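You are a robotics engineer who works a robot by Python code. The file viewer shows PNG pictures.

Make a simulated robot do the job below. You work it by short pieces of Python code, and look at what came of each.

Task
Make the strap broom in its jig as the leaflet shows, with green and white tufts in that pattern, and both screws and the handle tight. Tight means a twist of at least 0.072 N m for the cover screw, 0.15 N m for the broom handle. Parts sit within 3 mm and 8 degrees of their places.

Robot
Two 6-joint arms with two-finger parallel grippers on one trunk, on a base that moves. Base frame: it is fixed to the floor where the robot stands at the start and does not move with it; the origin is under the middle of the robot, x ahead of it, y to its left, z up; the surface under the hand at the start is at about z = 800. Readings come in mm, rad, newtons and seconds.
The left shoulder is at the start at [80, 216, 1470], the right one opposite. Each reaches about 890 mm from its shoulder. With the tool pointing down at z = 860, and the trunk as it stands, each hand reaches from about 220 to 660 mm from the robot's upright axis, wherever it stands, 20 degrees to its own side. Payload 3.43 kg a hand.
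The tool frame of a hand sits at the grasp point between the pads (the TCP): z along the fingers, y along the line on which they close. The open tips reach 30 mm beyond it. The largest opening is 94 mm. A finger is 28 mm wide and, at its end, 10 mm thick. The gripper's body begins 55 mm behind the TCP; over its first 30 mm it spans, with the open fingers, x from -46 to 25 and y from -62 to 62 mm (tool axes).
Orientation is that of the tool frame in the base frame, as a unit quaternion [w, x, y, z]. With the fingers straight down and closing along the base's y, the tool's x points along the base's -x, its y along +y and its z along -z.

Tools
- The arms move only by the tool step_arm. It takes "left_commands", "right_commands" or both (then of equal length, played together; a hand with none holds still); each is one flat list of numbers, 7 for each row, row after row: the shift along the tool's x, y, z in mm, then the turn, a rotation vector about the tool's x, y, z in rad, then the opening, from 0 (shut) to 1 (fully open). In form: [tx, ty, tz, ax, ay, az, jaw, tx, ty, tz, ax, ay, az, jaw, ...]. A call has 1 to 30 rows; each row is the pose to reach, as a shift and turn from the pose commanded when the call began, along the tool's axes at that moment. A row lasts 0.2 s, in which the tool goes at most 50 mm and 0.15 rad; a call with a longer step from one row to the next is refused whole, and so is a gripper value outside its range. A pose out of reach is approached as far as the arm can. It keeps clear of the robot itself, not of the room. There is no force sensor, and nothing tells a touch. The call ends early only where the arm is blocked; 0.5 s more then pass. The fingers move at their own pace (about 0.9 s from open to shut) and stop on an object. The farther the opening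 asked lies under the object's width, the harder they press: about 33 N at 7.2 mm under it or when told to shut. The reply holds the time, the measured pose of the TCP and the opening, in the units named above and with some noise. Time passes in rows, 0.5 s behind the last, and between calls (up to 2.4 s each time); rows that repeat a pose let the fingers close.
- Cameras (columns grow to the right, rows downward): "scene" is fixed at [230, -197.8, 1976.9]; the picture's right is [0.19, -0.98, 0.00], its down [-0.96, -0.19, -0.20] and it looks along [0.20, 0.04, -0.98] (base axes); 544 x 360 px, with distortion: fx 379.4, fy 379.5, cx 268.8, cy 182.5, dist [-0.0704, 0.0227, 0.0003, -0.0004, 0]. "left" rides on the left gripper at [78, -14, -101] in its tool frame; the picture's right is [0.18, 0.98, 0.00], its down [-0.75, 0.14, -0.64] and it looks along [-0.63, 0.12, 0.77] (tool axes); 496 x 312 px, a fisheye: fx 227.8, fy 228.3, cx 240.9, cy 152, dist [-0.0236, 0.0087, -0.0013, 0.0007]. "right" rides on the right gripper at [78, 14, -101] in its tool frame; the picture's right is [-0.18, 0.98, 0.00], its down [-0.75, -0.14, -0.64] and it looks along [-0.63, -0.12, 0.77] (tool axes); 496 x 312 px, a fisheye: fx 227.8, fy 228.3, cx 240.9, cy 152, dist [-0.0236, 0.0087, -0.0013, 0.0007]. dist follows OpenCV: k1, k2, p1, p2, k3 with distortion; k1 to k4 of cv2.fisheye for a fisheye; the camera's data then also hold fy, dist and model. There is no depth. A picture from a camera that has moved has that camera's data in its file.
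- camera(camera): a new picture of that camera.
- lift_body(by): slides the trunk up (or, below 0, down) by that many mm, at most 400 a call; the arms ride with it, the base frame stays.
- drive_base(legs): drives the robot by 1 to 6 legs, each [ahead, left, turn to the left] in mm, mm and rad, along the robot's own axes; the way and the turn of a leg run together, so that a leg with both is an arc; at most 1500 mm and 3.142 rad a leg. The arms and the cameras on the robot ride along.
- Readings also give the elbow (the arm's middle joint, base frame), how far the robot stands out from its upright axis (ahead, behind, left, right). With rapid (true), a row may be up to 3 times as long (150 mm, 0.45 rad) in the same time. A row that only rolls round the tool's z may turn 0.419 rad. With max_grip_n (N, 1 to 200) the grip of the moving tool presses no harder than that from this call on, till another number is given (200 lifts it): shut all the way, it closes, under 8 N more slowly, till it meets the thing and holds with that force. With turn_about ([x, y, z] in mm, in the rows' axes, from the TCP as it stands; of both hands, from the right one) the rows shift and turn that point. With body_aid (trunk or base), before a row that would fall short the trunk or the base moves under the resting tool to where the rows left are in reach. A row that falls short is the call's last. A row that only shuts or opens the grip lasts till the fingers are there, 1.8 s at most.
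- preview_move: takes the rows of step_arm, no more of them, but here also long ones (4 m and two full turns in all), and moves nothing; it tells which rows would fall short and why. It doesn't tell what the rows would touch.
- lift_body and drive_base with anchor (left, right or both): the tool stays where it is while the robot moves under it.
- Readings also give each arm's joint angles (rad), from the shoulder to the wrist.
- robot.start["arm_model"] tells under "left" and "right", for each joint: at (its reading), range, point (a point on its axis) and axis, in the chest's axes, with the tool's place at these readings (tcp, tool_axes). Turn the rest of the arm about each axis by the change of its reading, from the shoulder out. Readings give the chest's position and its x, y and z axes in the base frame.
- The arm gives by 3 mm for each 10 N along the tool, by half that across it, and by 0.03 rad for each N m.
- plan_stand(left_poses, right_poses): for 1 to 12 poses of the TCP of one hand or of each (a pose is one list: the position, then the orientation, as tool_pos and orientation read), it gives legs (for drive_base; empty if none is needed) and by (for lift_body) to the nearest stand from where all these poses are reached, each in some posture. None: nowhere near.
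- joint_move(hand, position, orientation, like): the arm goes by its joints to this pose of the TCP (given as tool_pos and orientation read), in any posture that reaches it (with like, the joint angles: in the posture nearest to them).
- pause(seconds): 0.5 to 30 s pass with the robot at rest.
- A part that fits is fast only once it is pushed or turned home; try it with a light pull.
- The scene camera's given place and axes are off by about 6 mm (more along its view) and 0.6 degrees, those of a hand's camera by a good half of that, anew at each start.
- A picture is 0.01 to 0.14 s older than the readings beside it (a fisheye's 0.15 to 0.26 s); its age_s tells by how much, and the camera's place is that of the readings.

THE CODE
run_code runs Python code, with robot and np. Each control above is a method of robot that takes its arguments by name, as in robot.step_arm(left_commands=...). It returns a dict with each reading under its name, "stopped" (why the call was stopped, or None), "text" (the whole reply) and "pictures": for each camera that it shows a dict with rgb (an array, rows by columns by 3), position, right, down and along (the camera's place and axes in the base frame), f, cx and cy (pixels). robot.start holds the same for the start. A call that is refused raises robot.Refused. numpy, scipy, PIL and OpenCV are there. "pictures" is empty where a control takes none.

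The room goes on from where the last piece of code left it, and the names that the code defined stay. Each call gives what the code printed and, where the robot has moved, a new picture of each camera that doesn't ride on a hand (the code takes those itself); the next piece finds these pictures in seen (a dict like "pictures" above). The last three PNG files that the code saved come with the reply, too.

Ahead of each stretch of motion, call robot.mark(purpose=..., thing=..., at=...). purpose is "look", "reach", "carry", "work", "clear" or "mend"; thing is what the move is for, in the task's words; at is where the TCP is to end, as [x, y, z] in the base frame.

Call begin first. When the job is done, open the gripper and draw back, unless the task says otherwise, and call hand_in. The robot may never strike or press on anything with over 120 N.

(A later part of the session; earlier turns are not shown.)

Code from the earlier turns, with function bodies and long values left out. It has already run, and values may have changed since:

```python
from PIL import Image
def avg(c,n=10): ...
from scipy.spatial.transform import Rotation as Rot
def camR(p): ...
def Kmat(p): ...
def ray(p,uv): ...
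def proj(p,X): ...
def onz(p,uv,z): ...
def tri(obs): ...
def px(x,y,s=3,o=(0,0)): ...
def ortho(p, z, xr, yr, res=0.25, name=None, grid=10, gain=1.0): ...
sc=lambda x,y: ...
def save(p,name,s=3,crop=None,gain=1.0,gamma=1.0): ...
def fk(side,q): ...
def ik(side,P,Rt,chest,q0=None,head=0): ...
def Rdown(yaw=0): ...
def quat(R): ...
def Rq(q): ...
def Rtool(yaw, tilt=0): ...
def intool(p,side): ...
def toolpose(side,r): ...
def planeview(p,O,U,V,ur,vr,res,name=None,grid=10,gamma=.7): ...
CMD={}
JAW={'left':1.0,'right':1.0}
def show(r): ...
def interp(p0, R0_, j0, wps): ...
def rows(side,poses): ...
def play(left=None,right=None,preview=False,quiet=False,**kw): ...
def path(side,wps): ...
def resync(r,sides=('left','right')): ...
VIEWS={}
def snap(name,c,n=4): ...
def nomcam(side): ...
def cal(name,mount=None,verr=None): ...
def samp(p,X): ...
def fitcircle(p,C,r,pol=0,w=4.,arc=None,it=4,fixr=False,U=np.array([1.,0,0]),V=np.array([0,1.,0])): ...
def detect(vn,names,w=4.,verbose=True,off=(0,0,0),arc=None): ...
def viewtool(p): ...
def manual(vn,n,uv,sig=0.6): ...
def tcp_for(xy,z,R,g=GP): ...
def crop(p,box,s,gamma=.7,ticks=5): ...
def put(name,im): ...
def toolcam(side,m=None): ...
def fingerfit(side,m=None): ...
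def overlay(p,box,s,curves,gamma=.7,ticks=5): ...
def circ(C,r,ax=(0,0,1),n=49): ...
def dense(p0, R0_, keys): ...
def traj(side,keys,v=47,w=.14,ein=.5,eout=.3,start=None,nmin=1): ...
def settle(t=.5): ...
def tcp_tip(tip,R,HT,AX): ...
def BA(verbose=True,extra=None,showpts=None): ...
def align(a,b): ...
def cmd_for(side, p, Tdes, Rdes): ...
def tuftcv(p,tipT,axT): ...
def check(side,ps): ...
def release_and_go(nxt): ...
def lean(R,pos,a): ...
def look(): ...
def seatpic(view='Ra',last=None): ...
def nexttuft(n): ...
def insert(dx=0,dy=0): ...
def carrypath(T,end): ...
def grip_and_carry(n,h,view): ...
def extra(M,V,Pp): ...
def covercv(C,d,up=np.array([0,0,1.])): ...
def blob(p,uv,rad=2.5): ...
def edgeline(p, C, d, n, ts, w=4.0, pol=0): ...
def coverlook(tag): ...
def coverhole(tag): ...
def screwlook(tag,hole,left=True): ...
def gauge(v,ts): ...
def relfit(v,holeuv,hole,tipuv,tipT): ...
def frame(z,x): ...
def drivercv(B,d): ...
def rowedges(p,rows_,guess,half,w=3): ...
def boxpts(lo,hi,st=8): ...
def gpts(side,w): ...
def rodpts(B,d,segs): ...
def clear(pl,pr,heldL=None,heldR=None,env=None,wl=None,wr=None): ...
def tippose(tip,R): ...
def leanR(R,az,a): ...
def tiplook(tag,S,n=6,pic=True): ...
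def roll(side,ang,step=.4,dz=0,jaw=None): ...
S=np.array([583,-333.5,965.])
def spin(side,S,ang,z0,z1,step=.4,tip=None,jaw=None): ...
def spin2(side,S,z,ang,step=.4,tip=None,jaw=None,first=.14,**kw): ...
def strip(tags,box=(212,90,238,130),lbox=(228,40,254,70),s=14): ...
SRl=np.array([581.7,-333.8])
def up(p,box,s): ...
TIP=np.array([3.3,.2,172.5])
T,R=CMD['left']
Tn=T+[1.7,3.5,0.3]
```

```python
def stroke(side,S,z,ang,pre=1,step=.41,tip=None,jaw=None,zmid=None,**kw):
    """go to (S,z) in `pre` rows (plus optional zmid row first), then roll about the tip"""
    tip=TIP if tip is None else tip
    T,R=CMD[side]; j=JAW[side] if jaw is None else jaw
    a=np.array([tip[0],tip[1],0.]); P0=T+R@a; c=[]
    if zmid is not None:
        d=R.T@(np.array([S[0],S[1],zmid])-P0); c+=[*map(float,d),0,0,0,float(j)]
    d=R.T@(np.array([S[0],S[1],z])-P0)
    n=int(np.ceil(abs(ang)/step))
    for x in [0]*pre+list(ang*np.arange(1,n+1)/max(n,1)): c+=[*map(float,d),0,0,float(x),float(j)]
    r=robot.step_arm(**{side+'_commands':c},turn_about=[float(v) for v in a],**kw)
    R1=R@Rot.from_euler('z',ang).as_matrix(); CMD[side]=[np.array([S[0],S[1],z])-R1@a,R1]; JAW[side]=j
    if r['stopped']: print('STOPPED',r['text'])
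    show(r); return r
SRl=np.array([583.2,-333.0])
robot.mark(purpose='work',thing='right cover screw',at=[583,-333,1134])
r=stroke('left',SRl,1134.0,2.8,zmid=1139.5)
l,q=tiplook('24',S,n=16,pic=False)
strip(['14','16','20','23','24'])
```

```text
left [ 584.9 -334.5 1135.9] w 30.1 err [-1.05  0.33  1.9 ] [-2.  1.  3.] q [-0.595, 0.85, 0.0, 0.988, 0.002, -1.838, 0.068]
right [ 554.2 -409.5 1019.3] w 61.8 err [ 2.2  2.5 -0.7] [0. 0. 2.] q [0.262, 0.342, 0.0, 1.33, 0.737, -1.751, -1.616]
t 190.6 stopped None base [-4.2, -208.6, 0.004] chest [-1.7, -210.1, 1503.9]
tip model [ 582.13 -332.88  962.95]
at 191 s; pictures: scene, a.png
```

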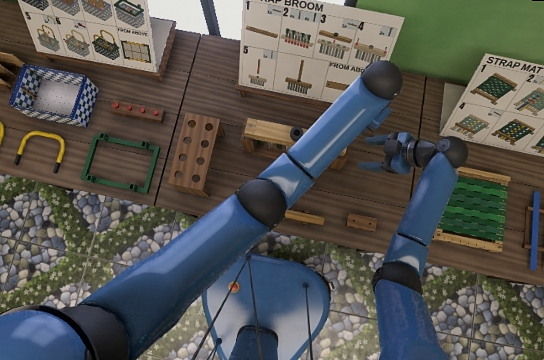

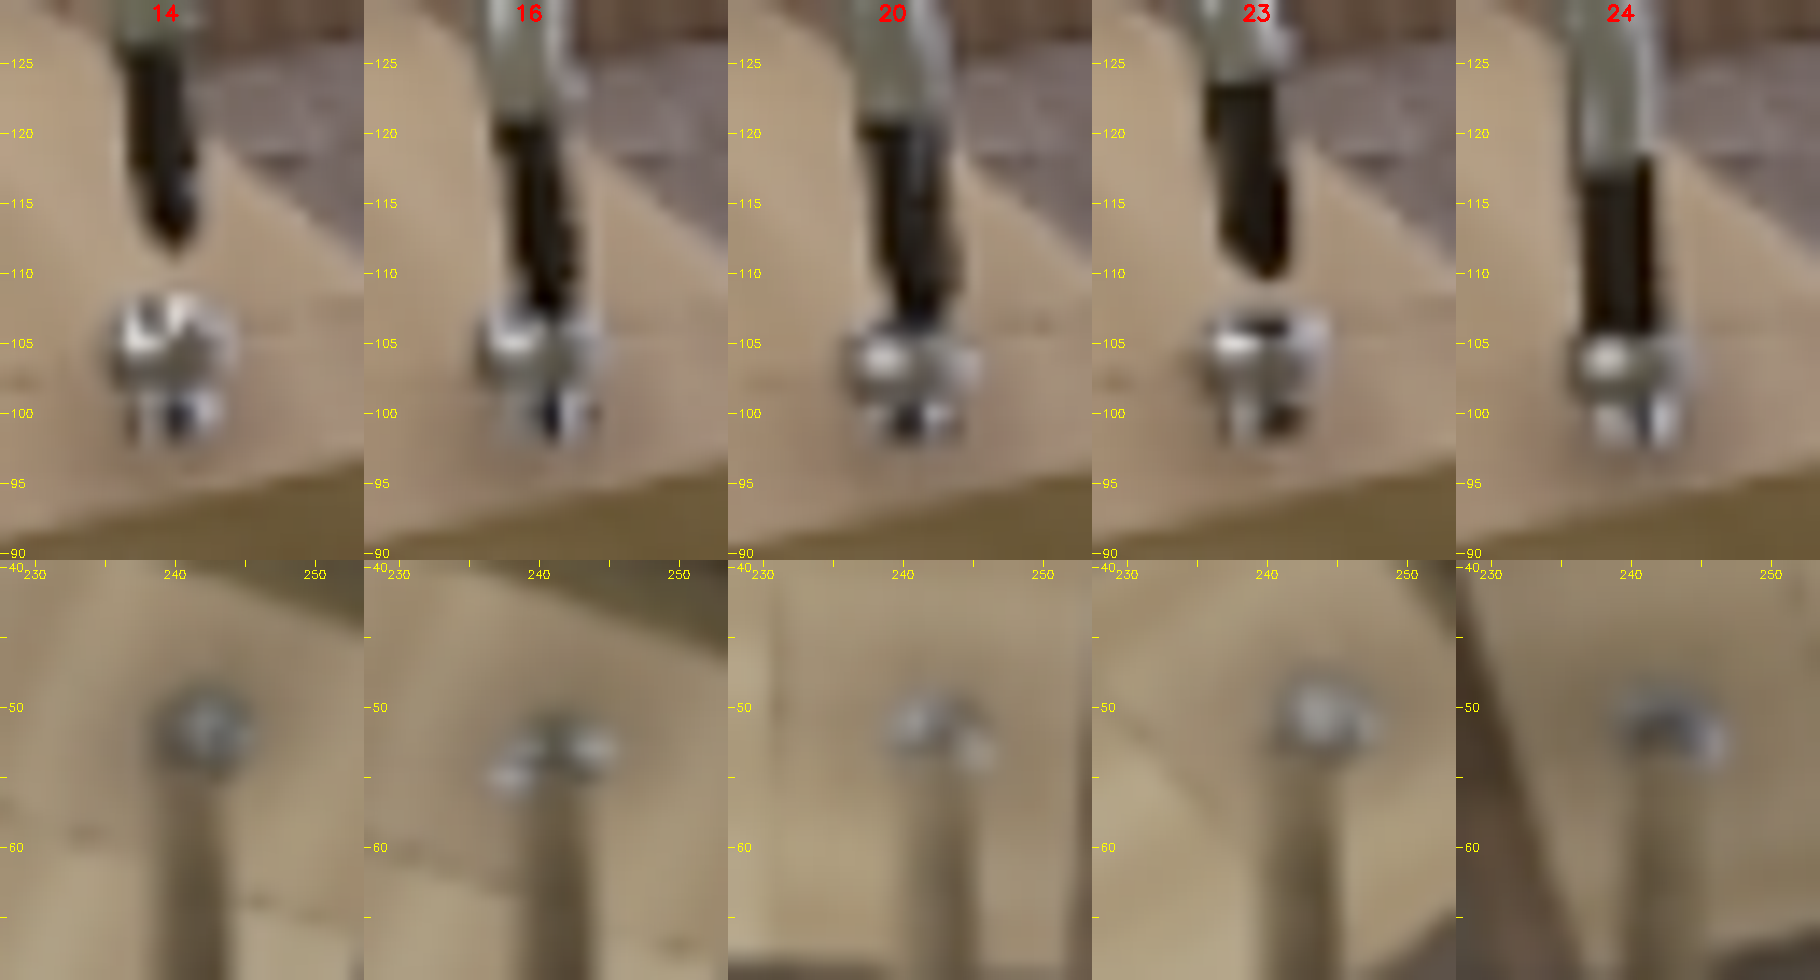

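```python
r=stroke('left',SRl,1132.6,2.87,pre=1)
l,q=tiplook('25',S,n=16,pic=False)
strip(['14','20','23','24','25'])
```

```text
left [ 580.4 -330.7 1134.5] w 30.1 err [0.34 1.28 1.9 ] [-6.  1.  3.] q [-0.593, 0.819, 0.0, 1.045, 0.005, -1.861, -2.803]
right [ 553.2 -410.3 1019.3] w 61.8 err [ 1.2  1.7 -0.7] [0. 0. 2.] q [0.262, 0.342, 0.0, 1.33, 0.737, -1.751, -1.616]
t 192.9 stopped None base [-4.3, -208.6, 0.004] chest [-1.9, -210.2, 1503.9]
tip model [ 582.85 -332.55  961.79]
at 193 s; pictures: scene, a.png
```

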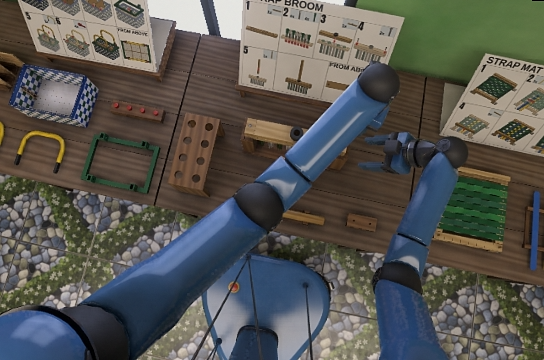

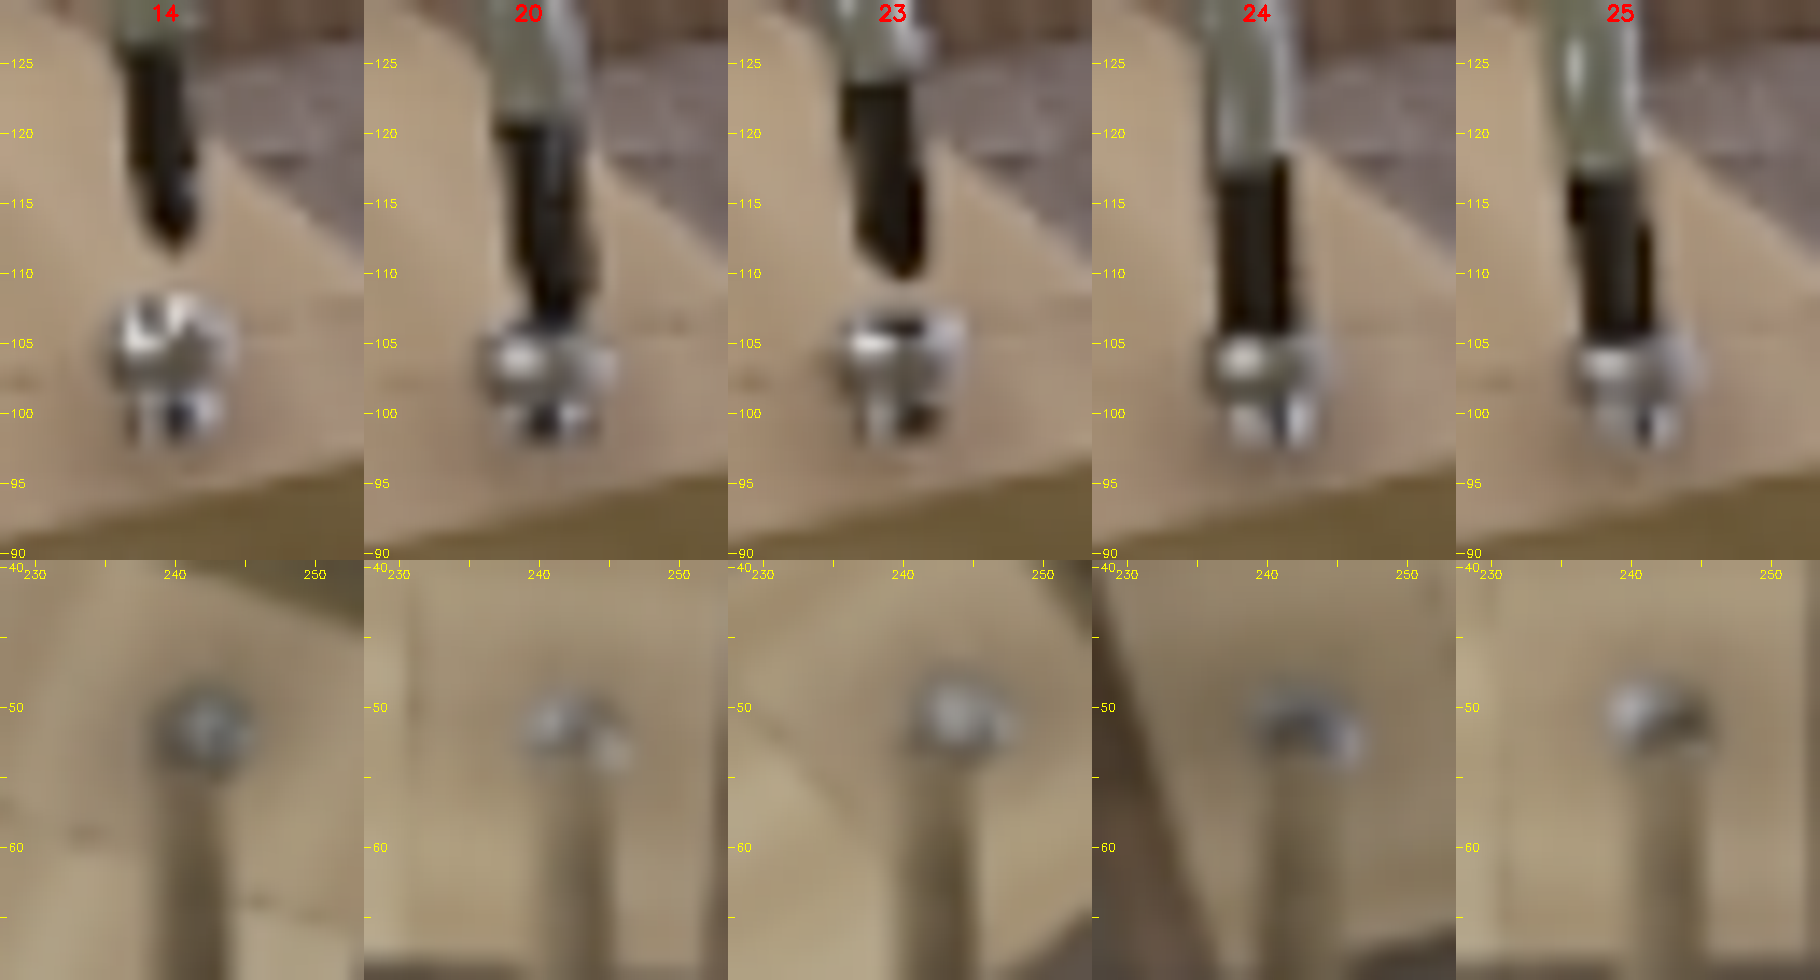

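```python
r=stroke('left',SRl,1139.5,-5.7,pre=1)
l,q=tiplook('26',S,n=16,pic=False)
strip(['14','23','24','25','26'])
```

```text
left [ 580.7 -331.  1139.8] w 30.1 err [-0.44 -0.58  0.3 ] [1. 2. 3.] q [-0.593, 0.827, 0.0, 1.044, 0.002, -1.873, 2.896]
right [ 553.5 -409.9 1018.4] w 61.8 err [ 1.5  2.1 -1.6] [0. 0. 2.] q [0.262, 0.342, 0.0, 1.33, 0.737, -1.751, -1.616]
t 196.5 stopped None base [-4.3, -208.6, 0.004] chest [-1.6, -210.5, 1504.1]
tip model [ 582.32 -333.27  967.13]
at 196 s; pictures: scene, a.png
```

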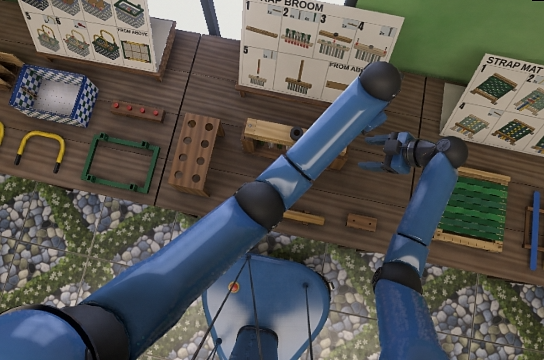

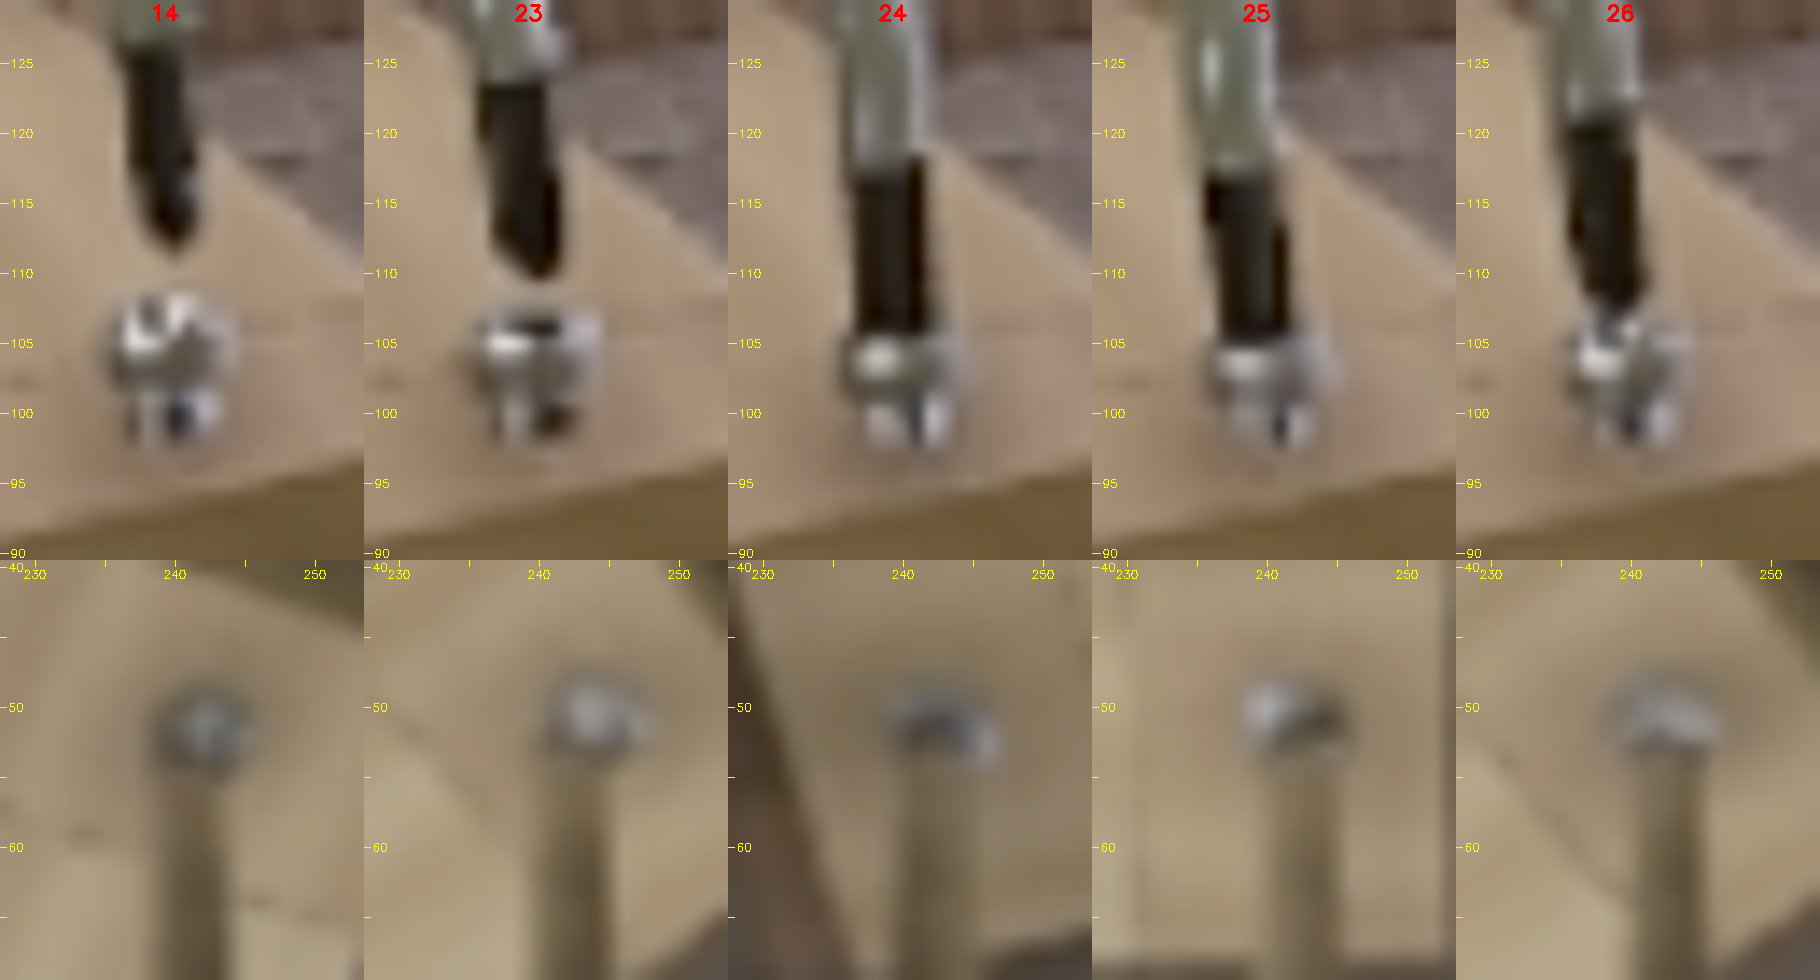

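```python
SRl=np.array([583.4,-332.9])
r=stroke('left',SRl,1131.6,5.72,zmid=1136)
l,q=tiplook('27',S,n=16,pic=False)
strip(['14','24','25','26','27'])
```

```text
left [ 580.6 -331.3 1134.6] w 30.1 err [0.32 0.51 3.  ] [-2.  2.  5.] q [-0.593, 0.826, 0.0, 1.03, 0.005, -1.855, -2.82]
right [ 553.5 -410.8 1018.1] w 61.8 err [ 1.5  1.2 -1.9] [0. 0. 2.] q [0.262, 0.342, 0.0, 1.33, 0.737, -1.751, -1.616]
t 200.0 stopped None base [-4.3, -208.6, 0.004] chest [-2.4, -209.4, 1503.8]
tip model [ 583.06 -332.62  962.08]
at 200 s; pictures: scene, a.png
```

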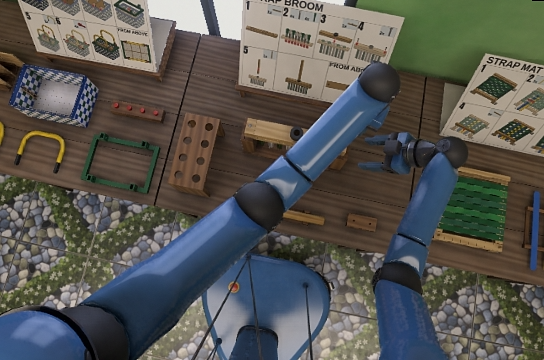

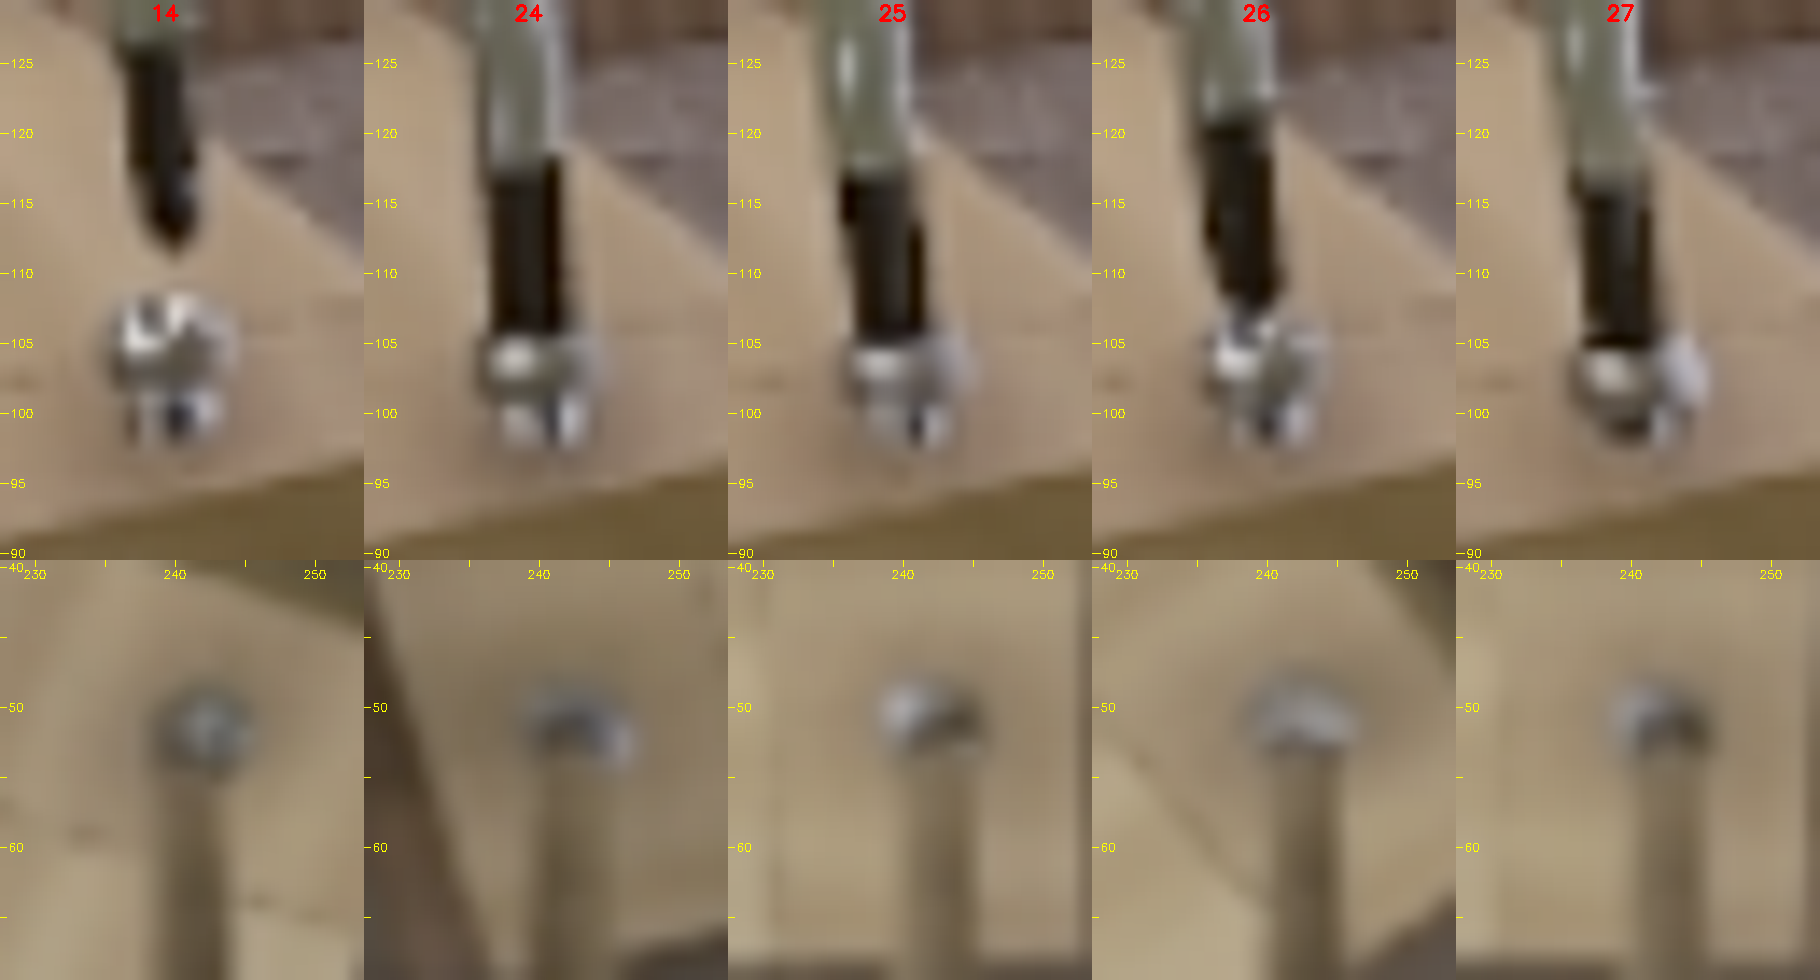

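```python
def cycle(side,S,zup,zdn,back=5.72,fwd=5.72,tip=None,step=.415,**kw):
    tip=TIP if tip is None else tip
    T,R=CMD[side]; j=JAW[side]; a=np.array([tip[0],tip[1],0.]); P0=T+R@a; c=[]
    du=R.T@(np.array([S[0],S[1],zup])-P0); dd=R.T@(np.array([S[0],S[1],zdn])-P0)
    n=int(np.ceil(back/step)); m=int(np.ceil(fwd/step))
    for x in -back*np.arange(0,n+1)/n: c+=[*map(float,du),0,0,float(x),float(j)]
    for x in -back+fwd*np.arange(0,m+1)/m: c+=[*map(float,dd),0,0,float(x),float(j)]
    r=robot.step_arm(**{side+'_commands':c},turn_about=[float(v) for v in a],**kw)
    R1=R@Rot.from_euler('z',fwd-back).as_matrix(); CMD[side]=[np.array([S[0],S[1],zdn])-R1@a,R1]
    if r['stopped']: print('STOPPED',r['text'])
    show(r); return r
r=cycle('left',SRl,1139.0,1130.8)
l,q=tiplook('28',S,n=16,pic=False)
strip(['14','24','25','27','28'])
```

```text
left [ 578.9 -333.8 1134. ] w 30.1 err [-1.38 -1.99  3.2 ] [ 1. -4.  5.] q [-0.6, 0.824, 0.0, 1.033, -0.005, -1.855, -2.817]
right [ 553.7 -410.6 1018. ] w 61.8 err [ 1.7  1.4 -2. ] [0. 0. 2.] q [0.262, 0.342, 0.0, 1.33, 0.737, -1.751, -1.616]
t 206.4 stopped None base [-4.2, -208.6, 0.004] chest [-2.1, -209.1, 1503.8]
tip model [ 582.43 -334.3   961.58]
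at 206 s; pictures: scene, a.png
```

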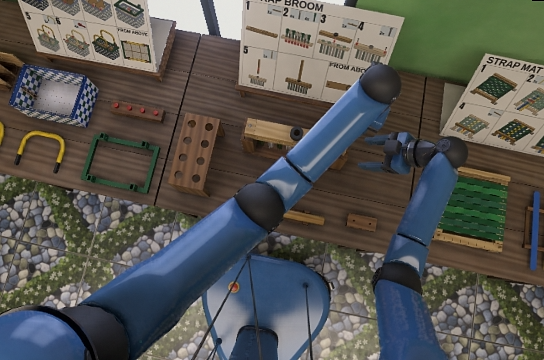

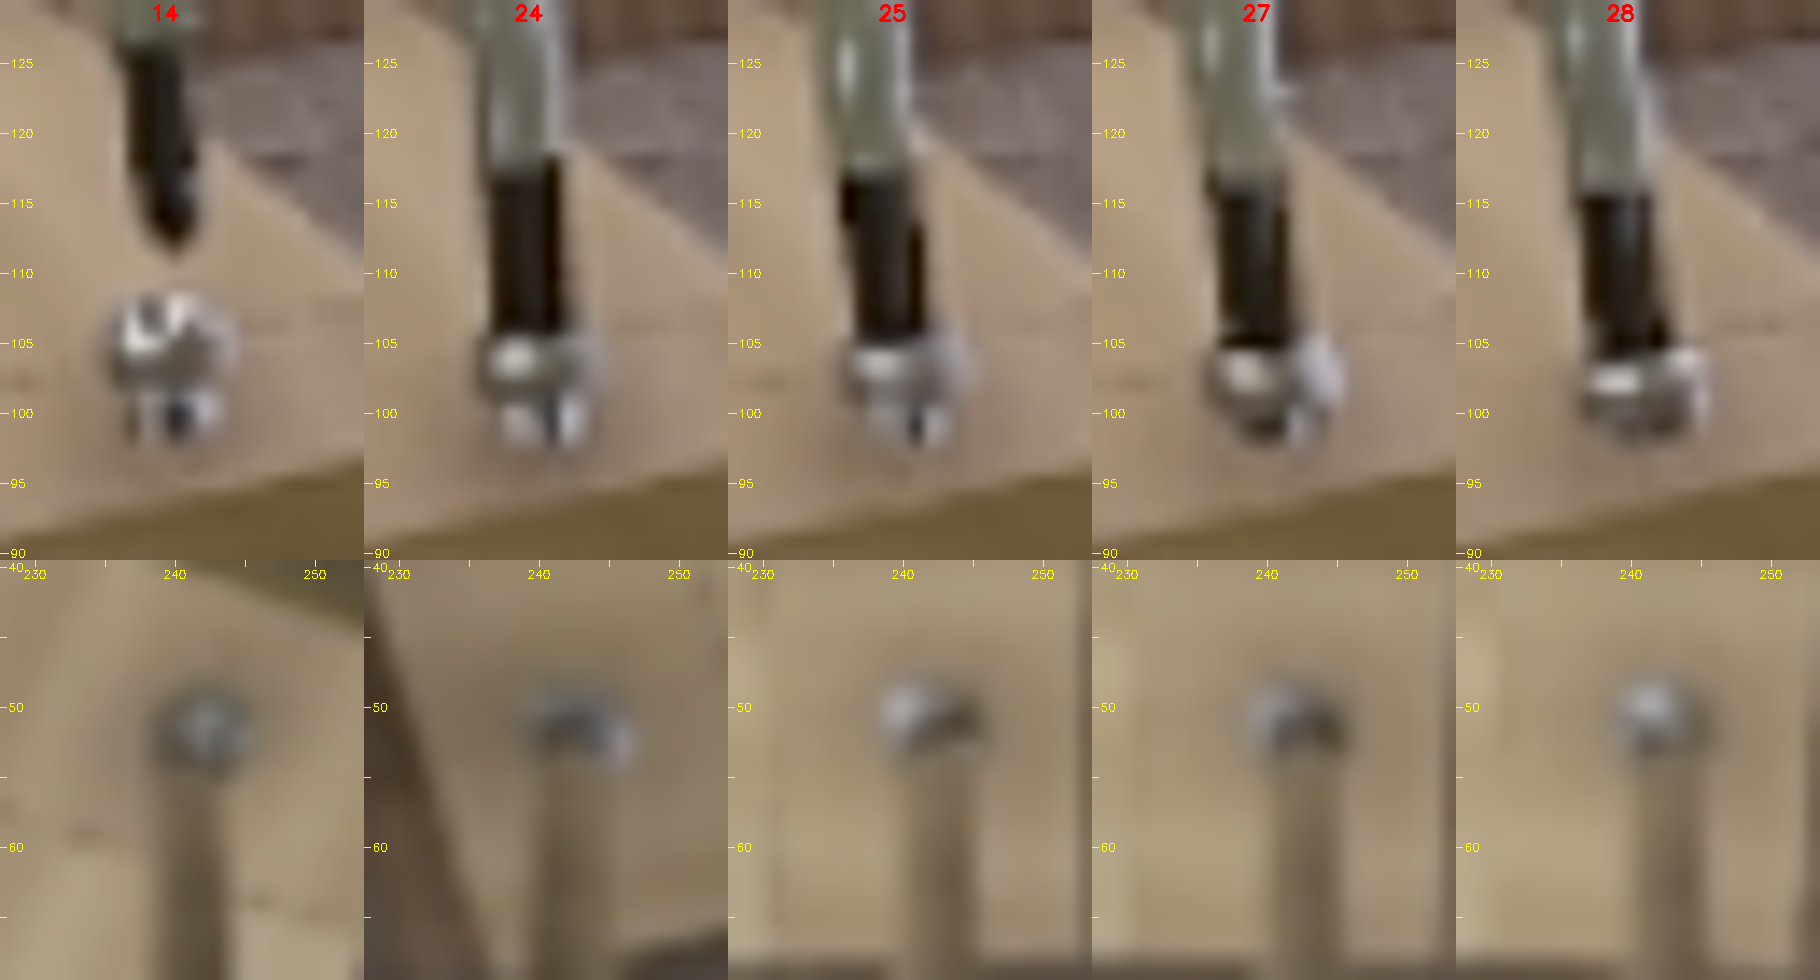

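```python
r=cycle('left',SRl,1138.3,1130.0)
l,q=tiplook('29',S,n=16,pic=False)
strip(['14','25','27','28','29'])
put('b.png',np.hstack([crop(VIEWS['L'+t],(215,40,275,190),5) for t in ['13','25','27','28','29']]))
```

```text
left [ 579.  -331.6 1133.1] w 30.1 err [-1.28  0.21  3.1 ] [-0. -2. -1.] q [-0.597, 0.819, 0.0, 1.04, -0.002, -1.857, -2.824]
right [ 553.6 -410.6 1018.1] w 61.8 err [ 1.6  1.4 -1.9] [0. 0. 2.] q [0.262, 0.342, 0.0, 1.33, 0.737, -1.751, -1.616]
t 213.0 stopped None base [-4.2, -208.6, 0.004] chest [-2.3, -209.2, 1503.8]
tip model [ 582.42 -332.16  960.48]
at 213 s; pictures: scene, a.png, b.png
```

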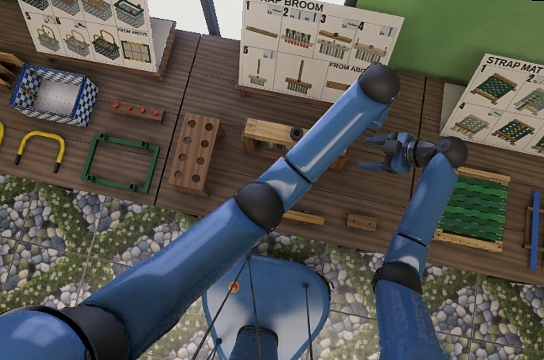

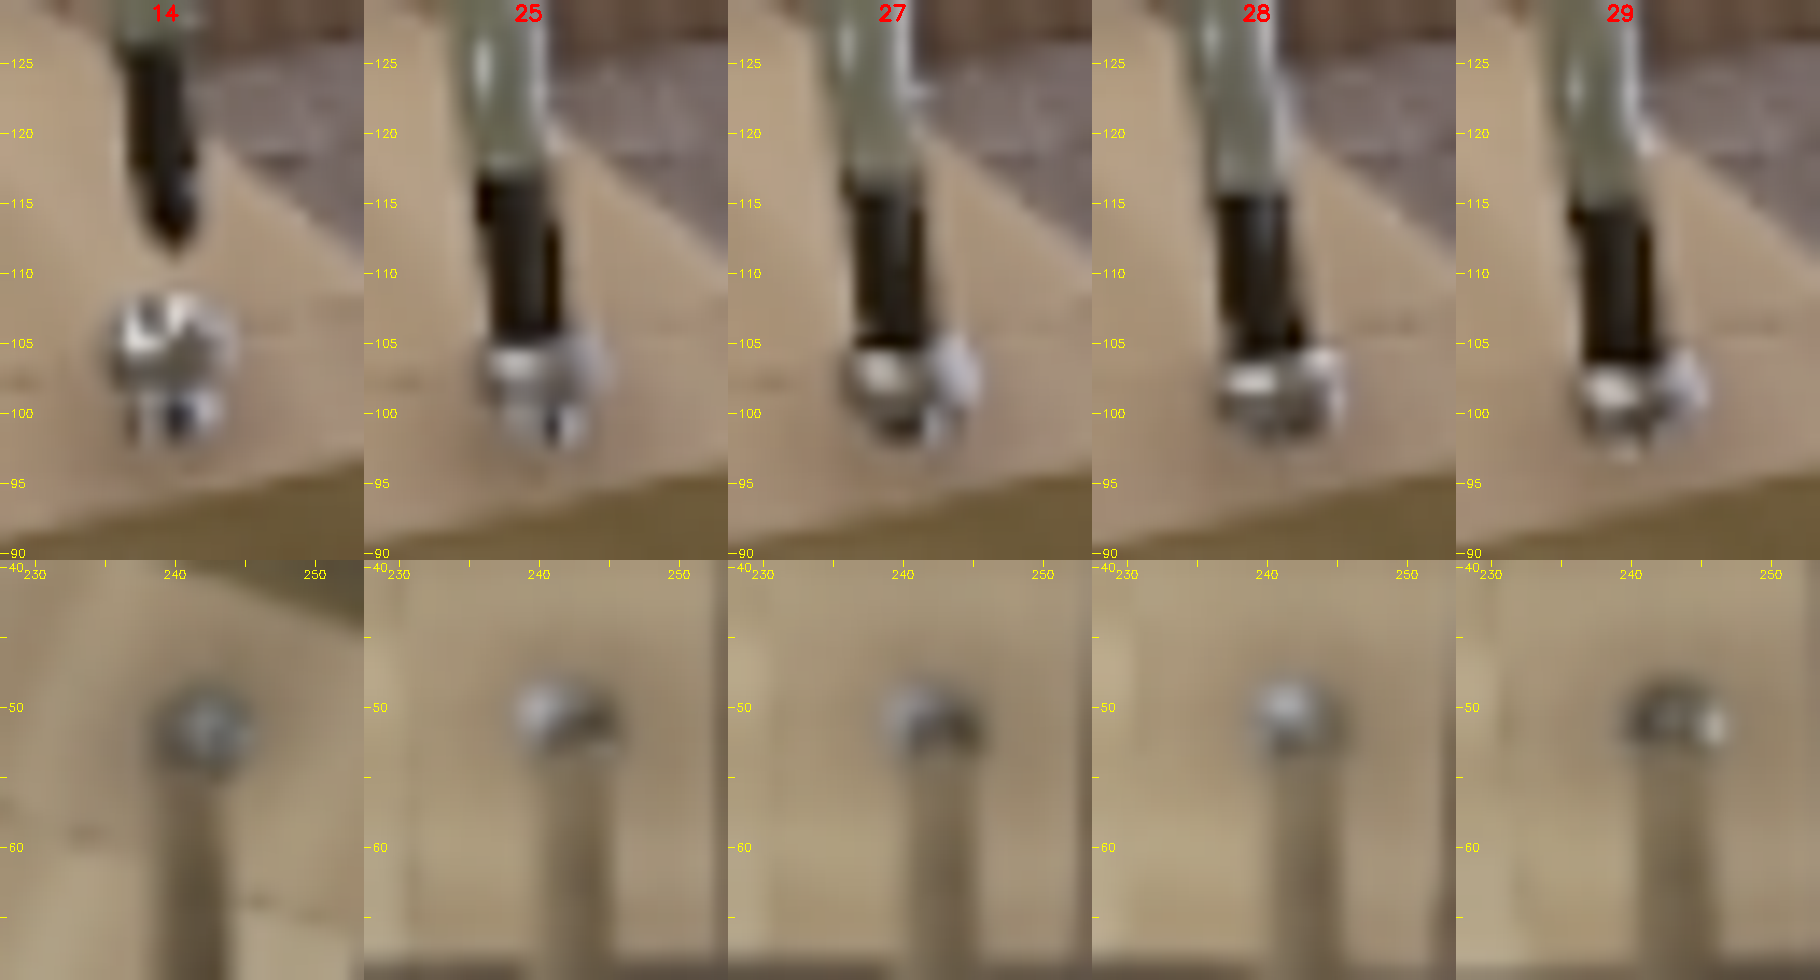

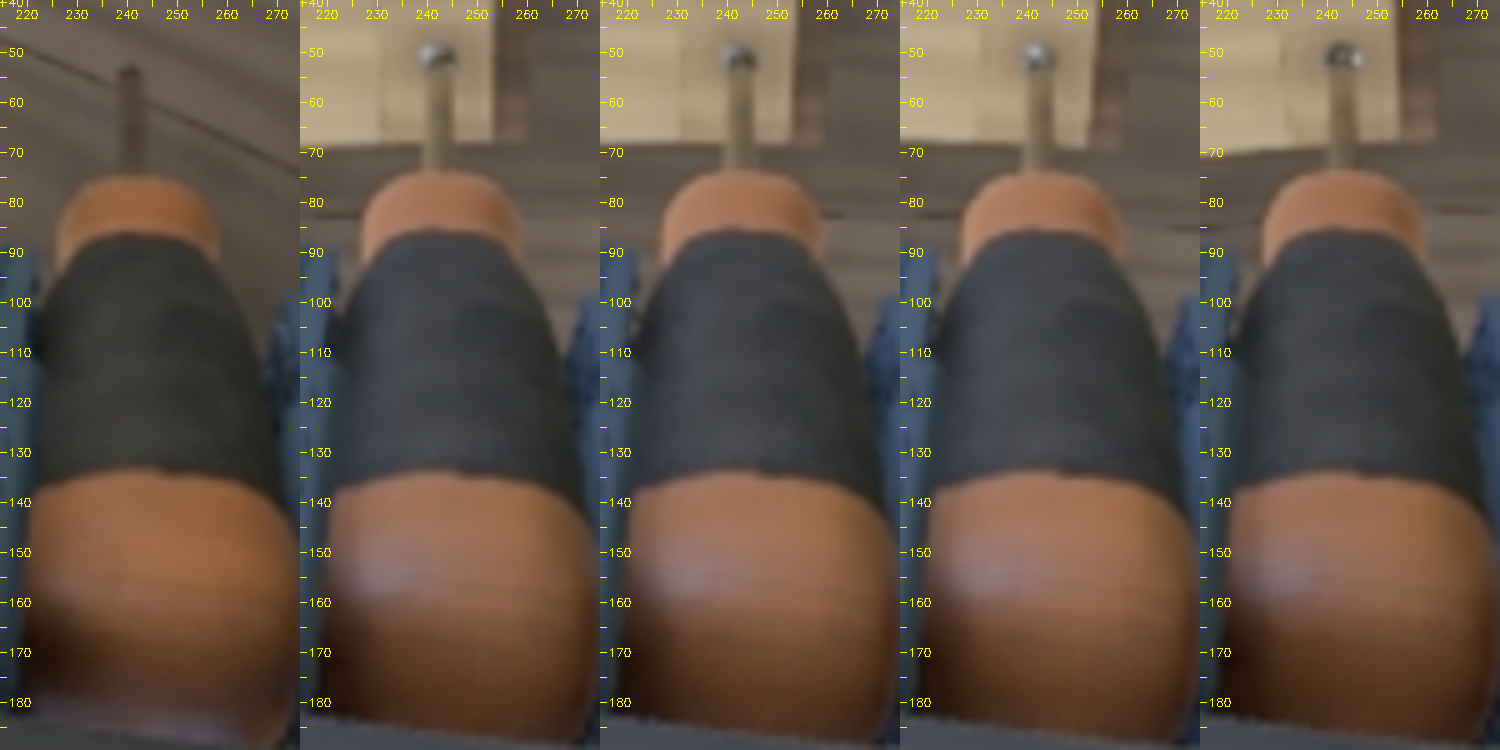

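```python
r=cycle('left',SRl,1137.6,1128.6)
l,q=tiplook('30',S,n=16,pic=False)
strip(['14','27','28','29','30'])
```

```text
left [ 579.7 -333.1 1133.1] w 30.1 err [-0.58 -1.29  4.5 ] [ 4. -1.  7.] q [-0.599, 0.826, 0.0, 1.025, -0.002, -1.852, -2.815]
right [ 553.7 -410.7 1018. ] w 61.8 err [ 1.7  1.3 -2. ] [0. 0. 2.] q [0.262, 0.342, 0.0, 1.33, 0.737, -1.751, -1.616]
t 219.3 stopped None base [-4.3, -208.6, 0.004] chest [-2.1, -209.3, 1503.8]
tip model [ 582.7  -333.21  960.37]
at 219 s; pictures: scene, a.png
```

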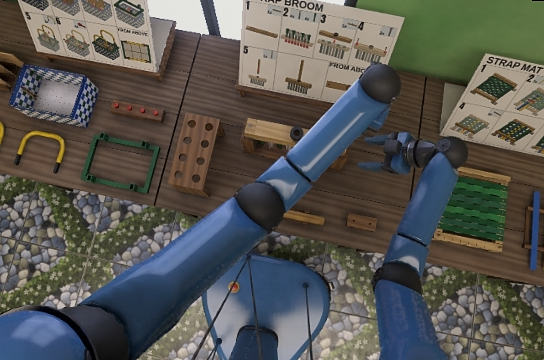

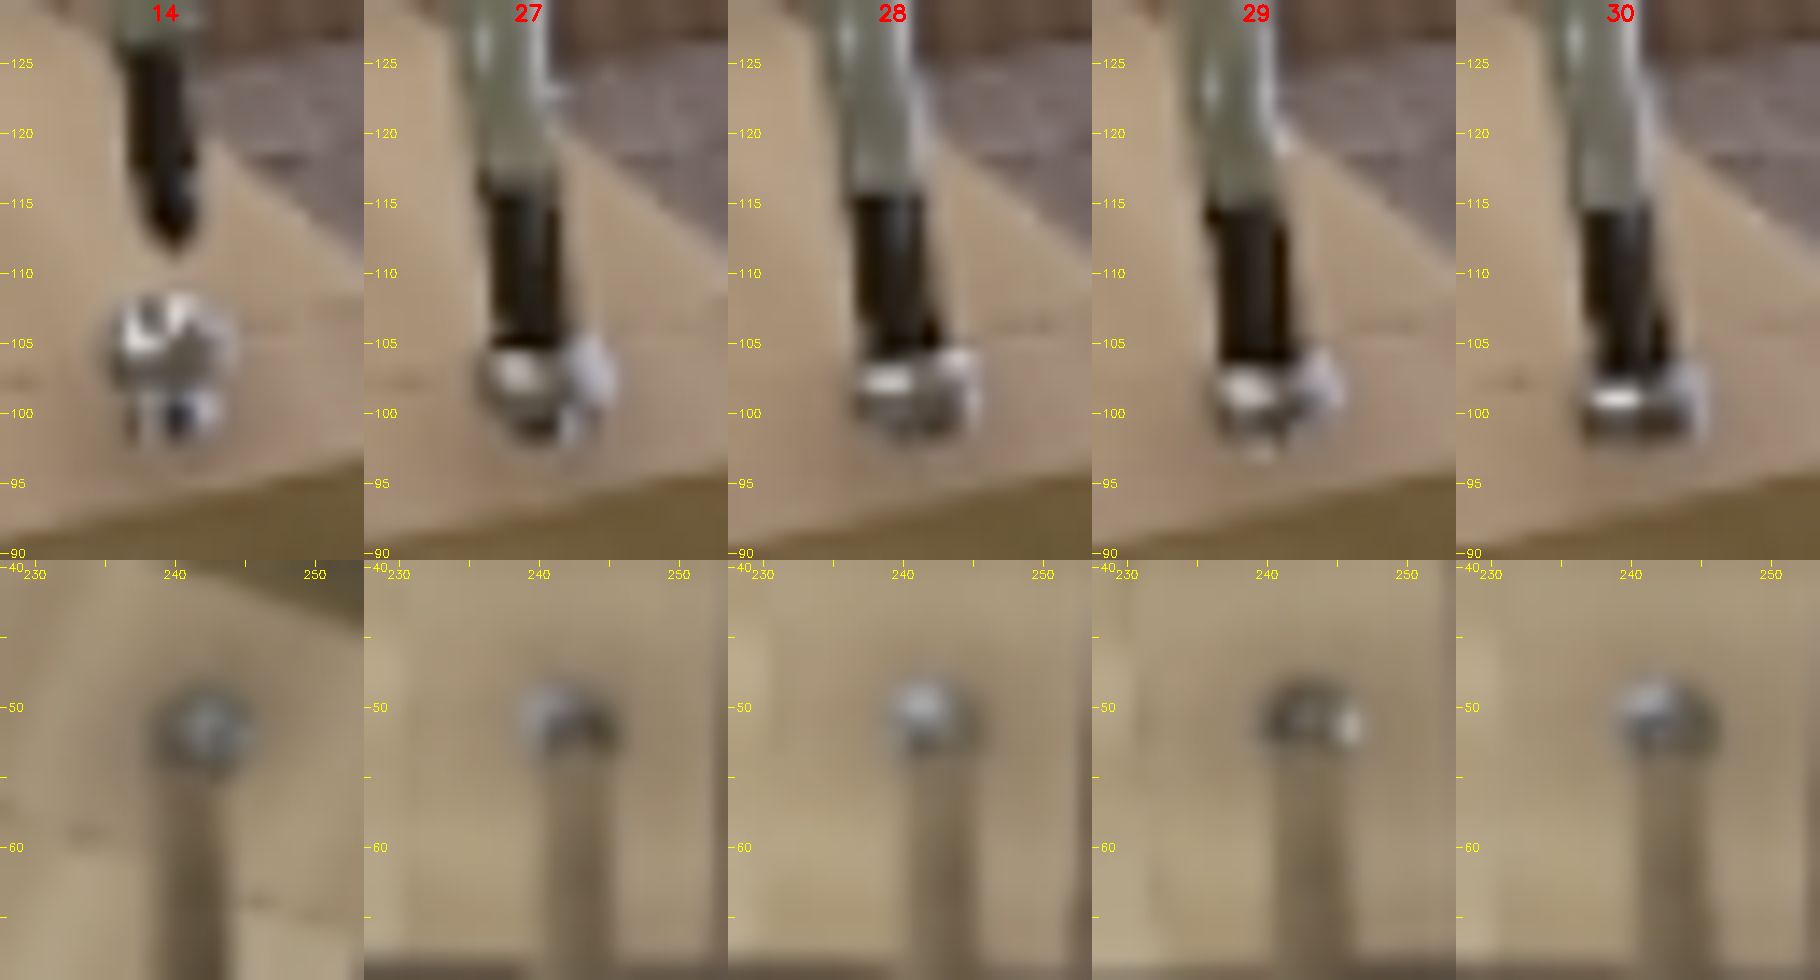

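```python
r=cycle('left',SRl,1137.2,1127.0,fwd=3.3)
l,q=tiplook('31',S,n=16,pic=False)
strip(['14','28','29','30','31'])
```

```text
left [ 584.4 -336.2 1131.9] w 30.0 err [-0.63 -0.42  4.9 ] [-3.  4.  6.] q [-0.597, 0.848, 0.0, 0.977, 0.005, -1.826, -0.396]
right [ 553.3 -410.8 1018.3] w 61.8 err [ 1.3  1.2 -1.7] [ 1. -1. -0.] q [0.262, 0.342, 0.0, 1.33, 0.737, -1.751, -1.616]
t 224.7 stopped None base [-4.3, -208.6, 0.004] chest [-2.8, -209.3, 1503.8]
tip model [ 582.11 -334.17  959.18]
at 225 s; pictures: scene, a.png
```

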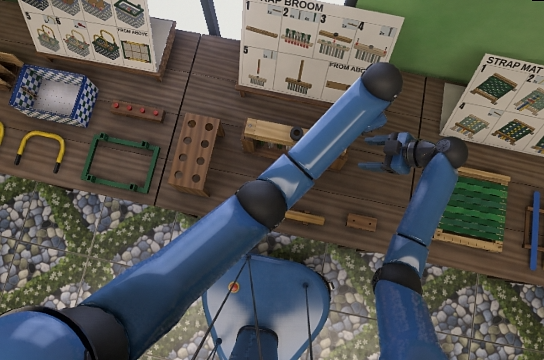

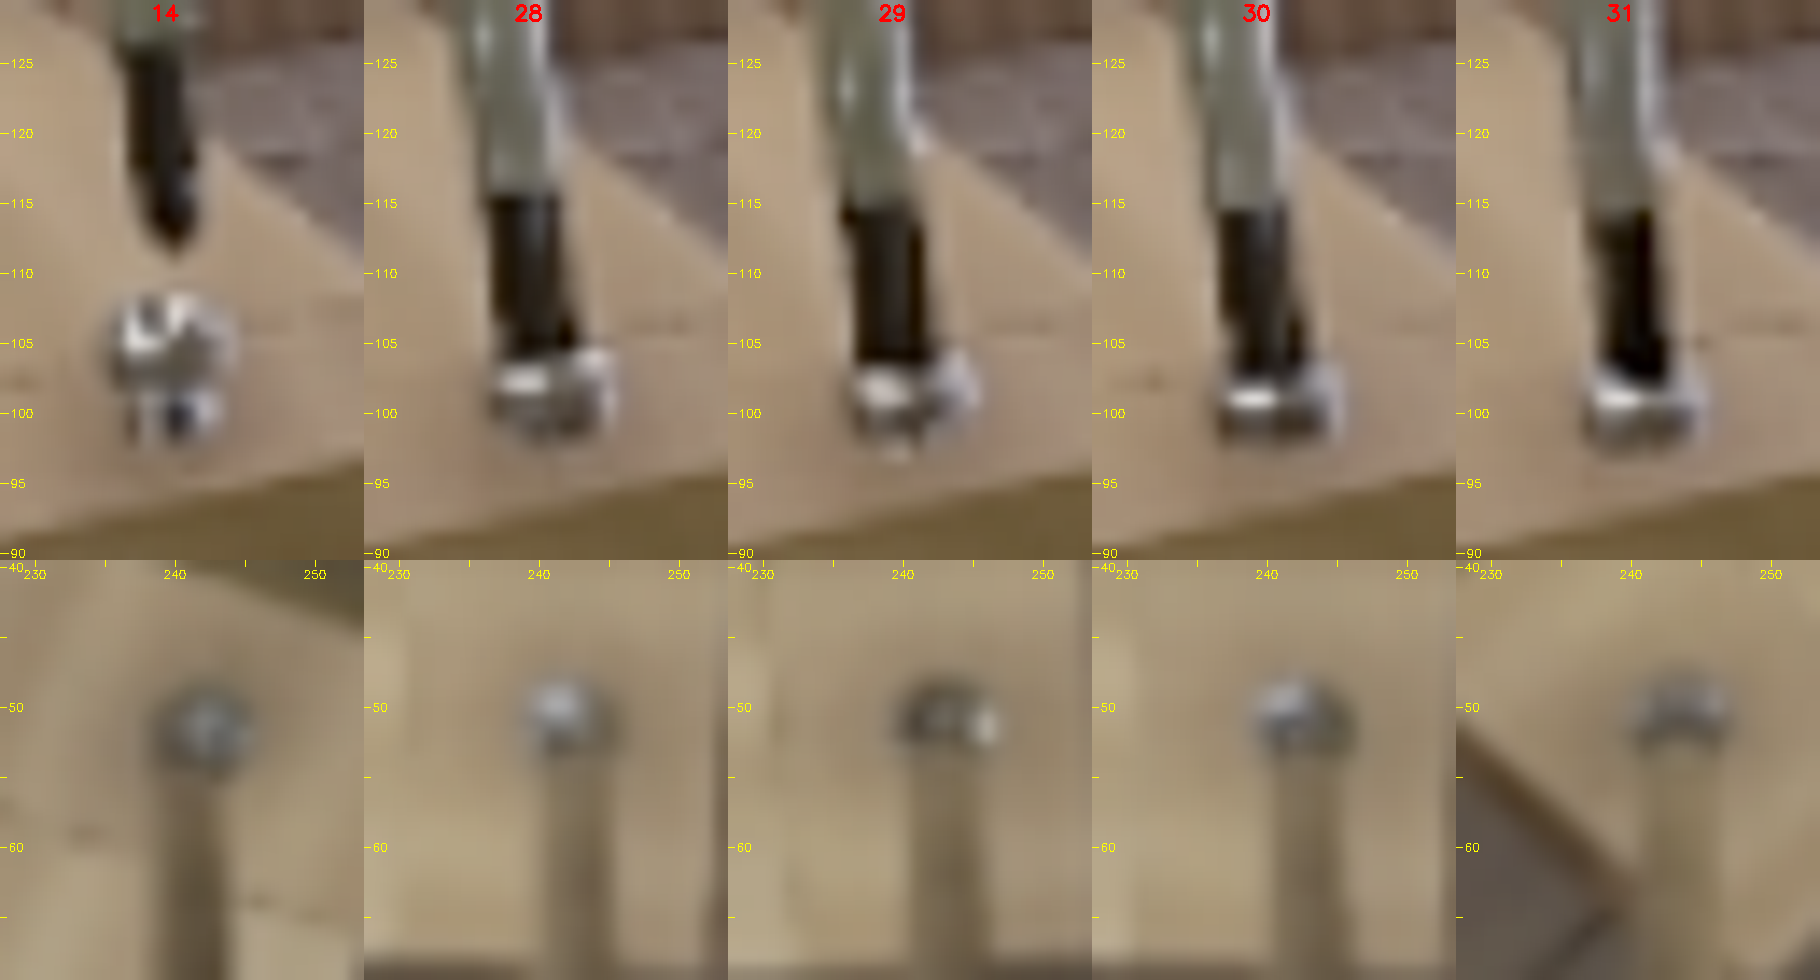

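```python
r=stroke('left',SRl,1127.0,.8,pre=0,step=.2)
l,q=tiplook('32',S,n=16,pic=False)
strip(['28','29','30','31','32'])
put('b.png',np.hstack([crop(VIEWS['L'+t],(215,40,275,190),5) for t in ['13','29','30','31','32']]))
```

```text
left [ 580.9 -337.4 1131.9] w 29.9 err [-1.57 -1.33  4.9 ] [-5.  3.  2.] q [-0.599, 0.84, 0.0, 0.995, 0.007, -1.836, -1.199]
right [ 553.2 -410.6 1018.4] w 61.8 err [ 1.2  1.4 -1.6] [ 1. -1.  1.] q [0.262, 0.342, 0.0, 1.33, 0.737, -1.751, -1.616]
t 226.0 stopped None base [-4.3, -208.5, 0.004] chest [-2.9, -209.1, 1503.8]
tip model [ 580.99 -334.97  959.16]
at 226 s; pictures: scene, a.png, b.png
```

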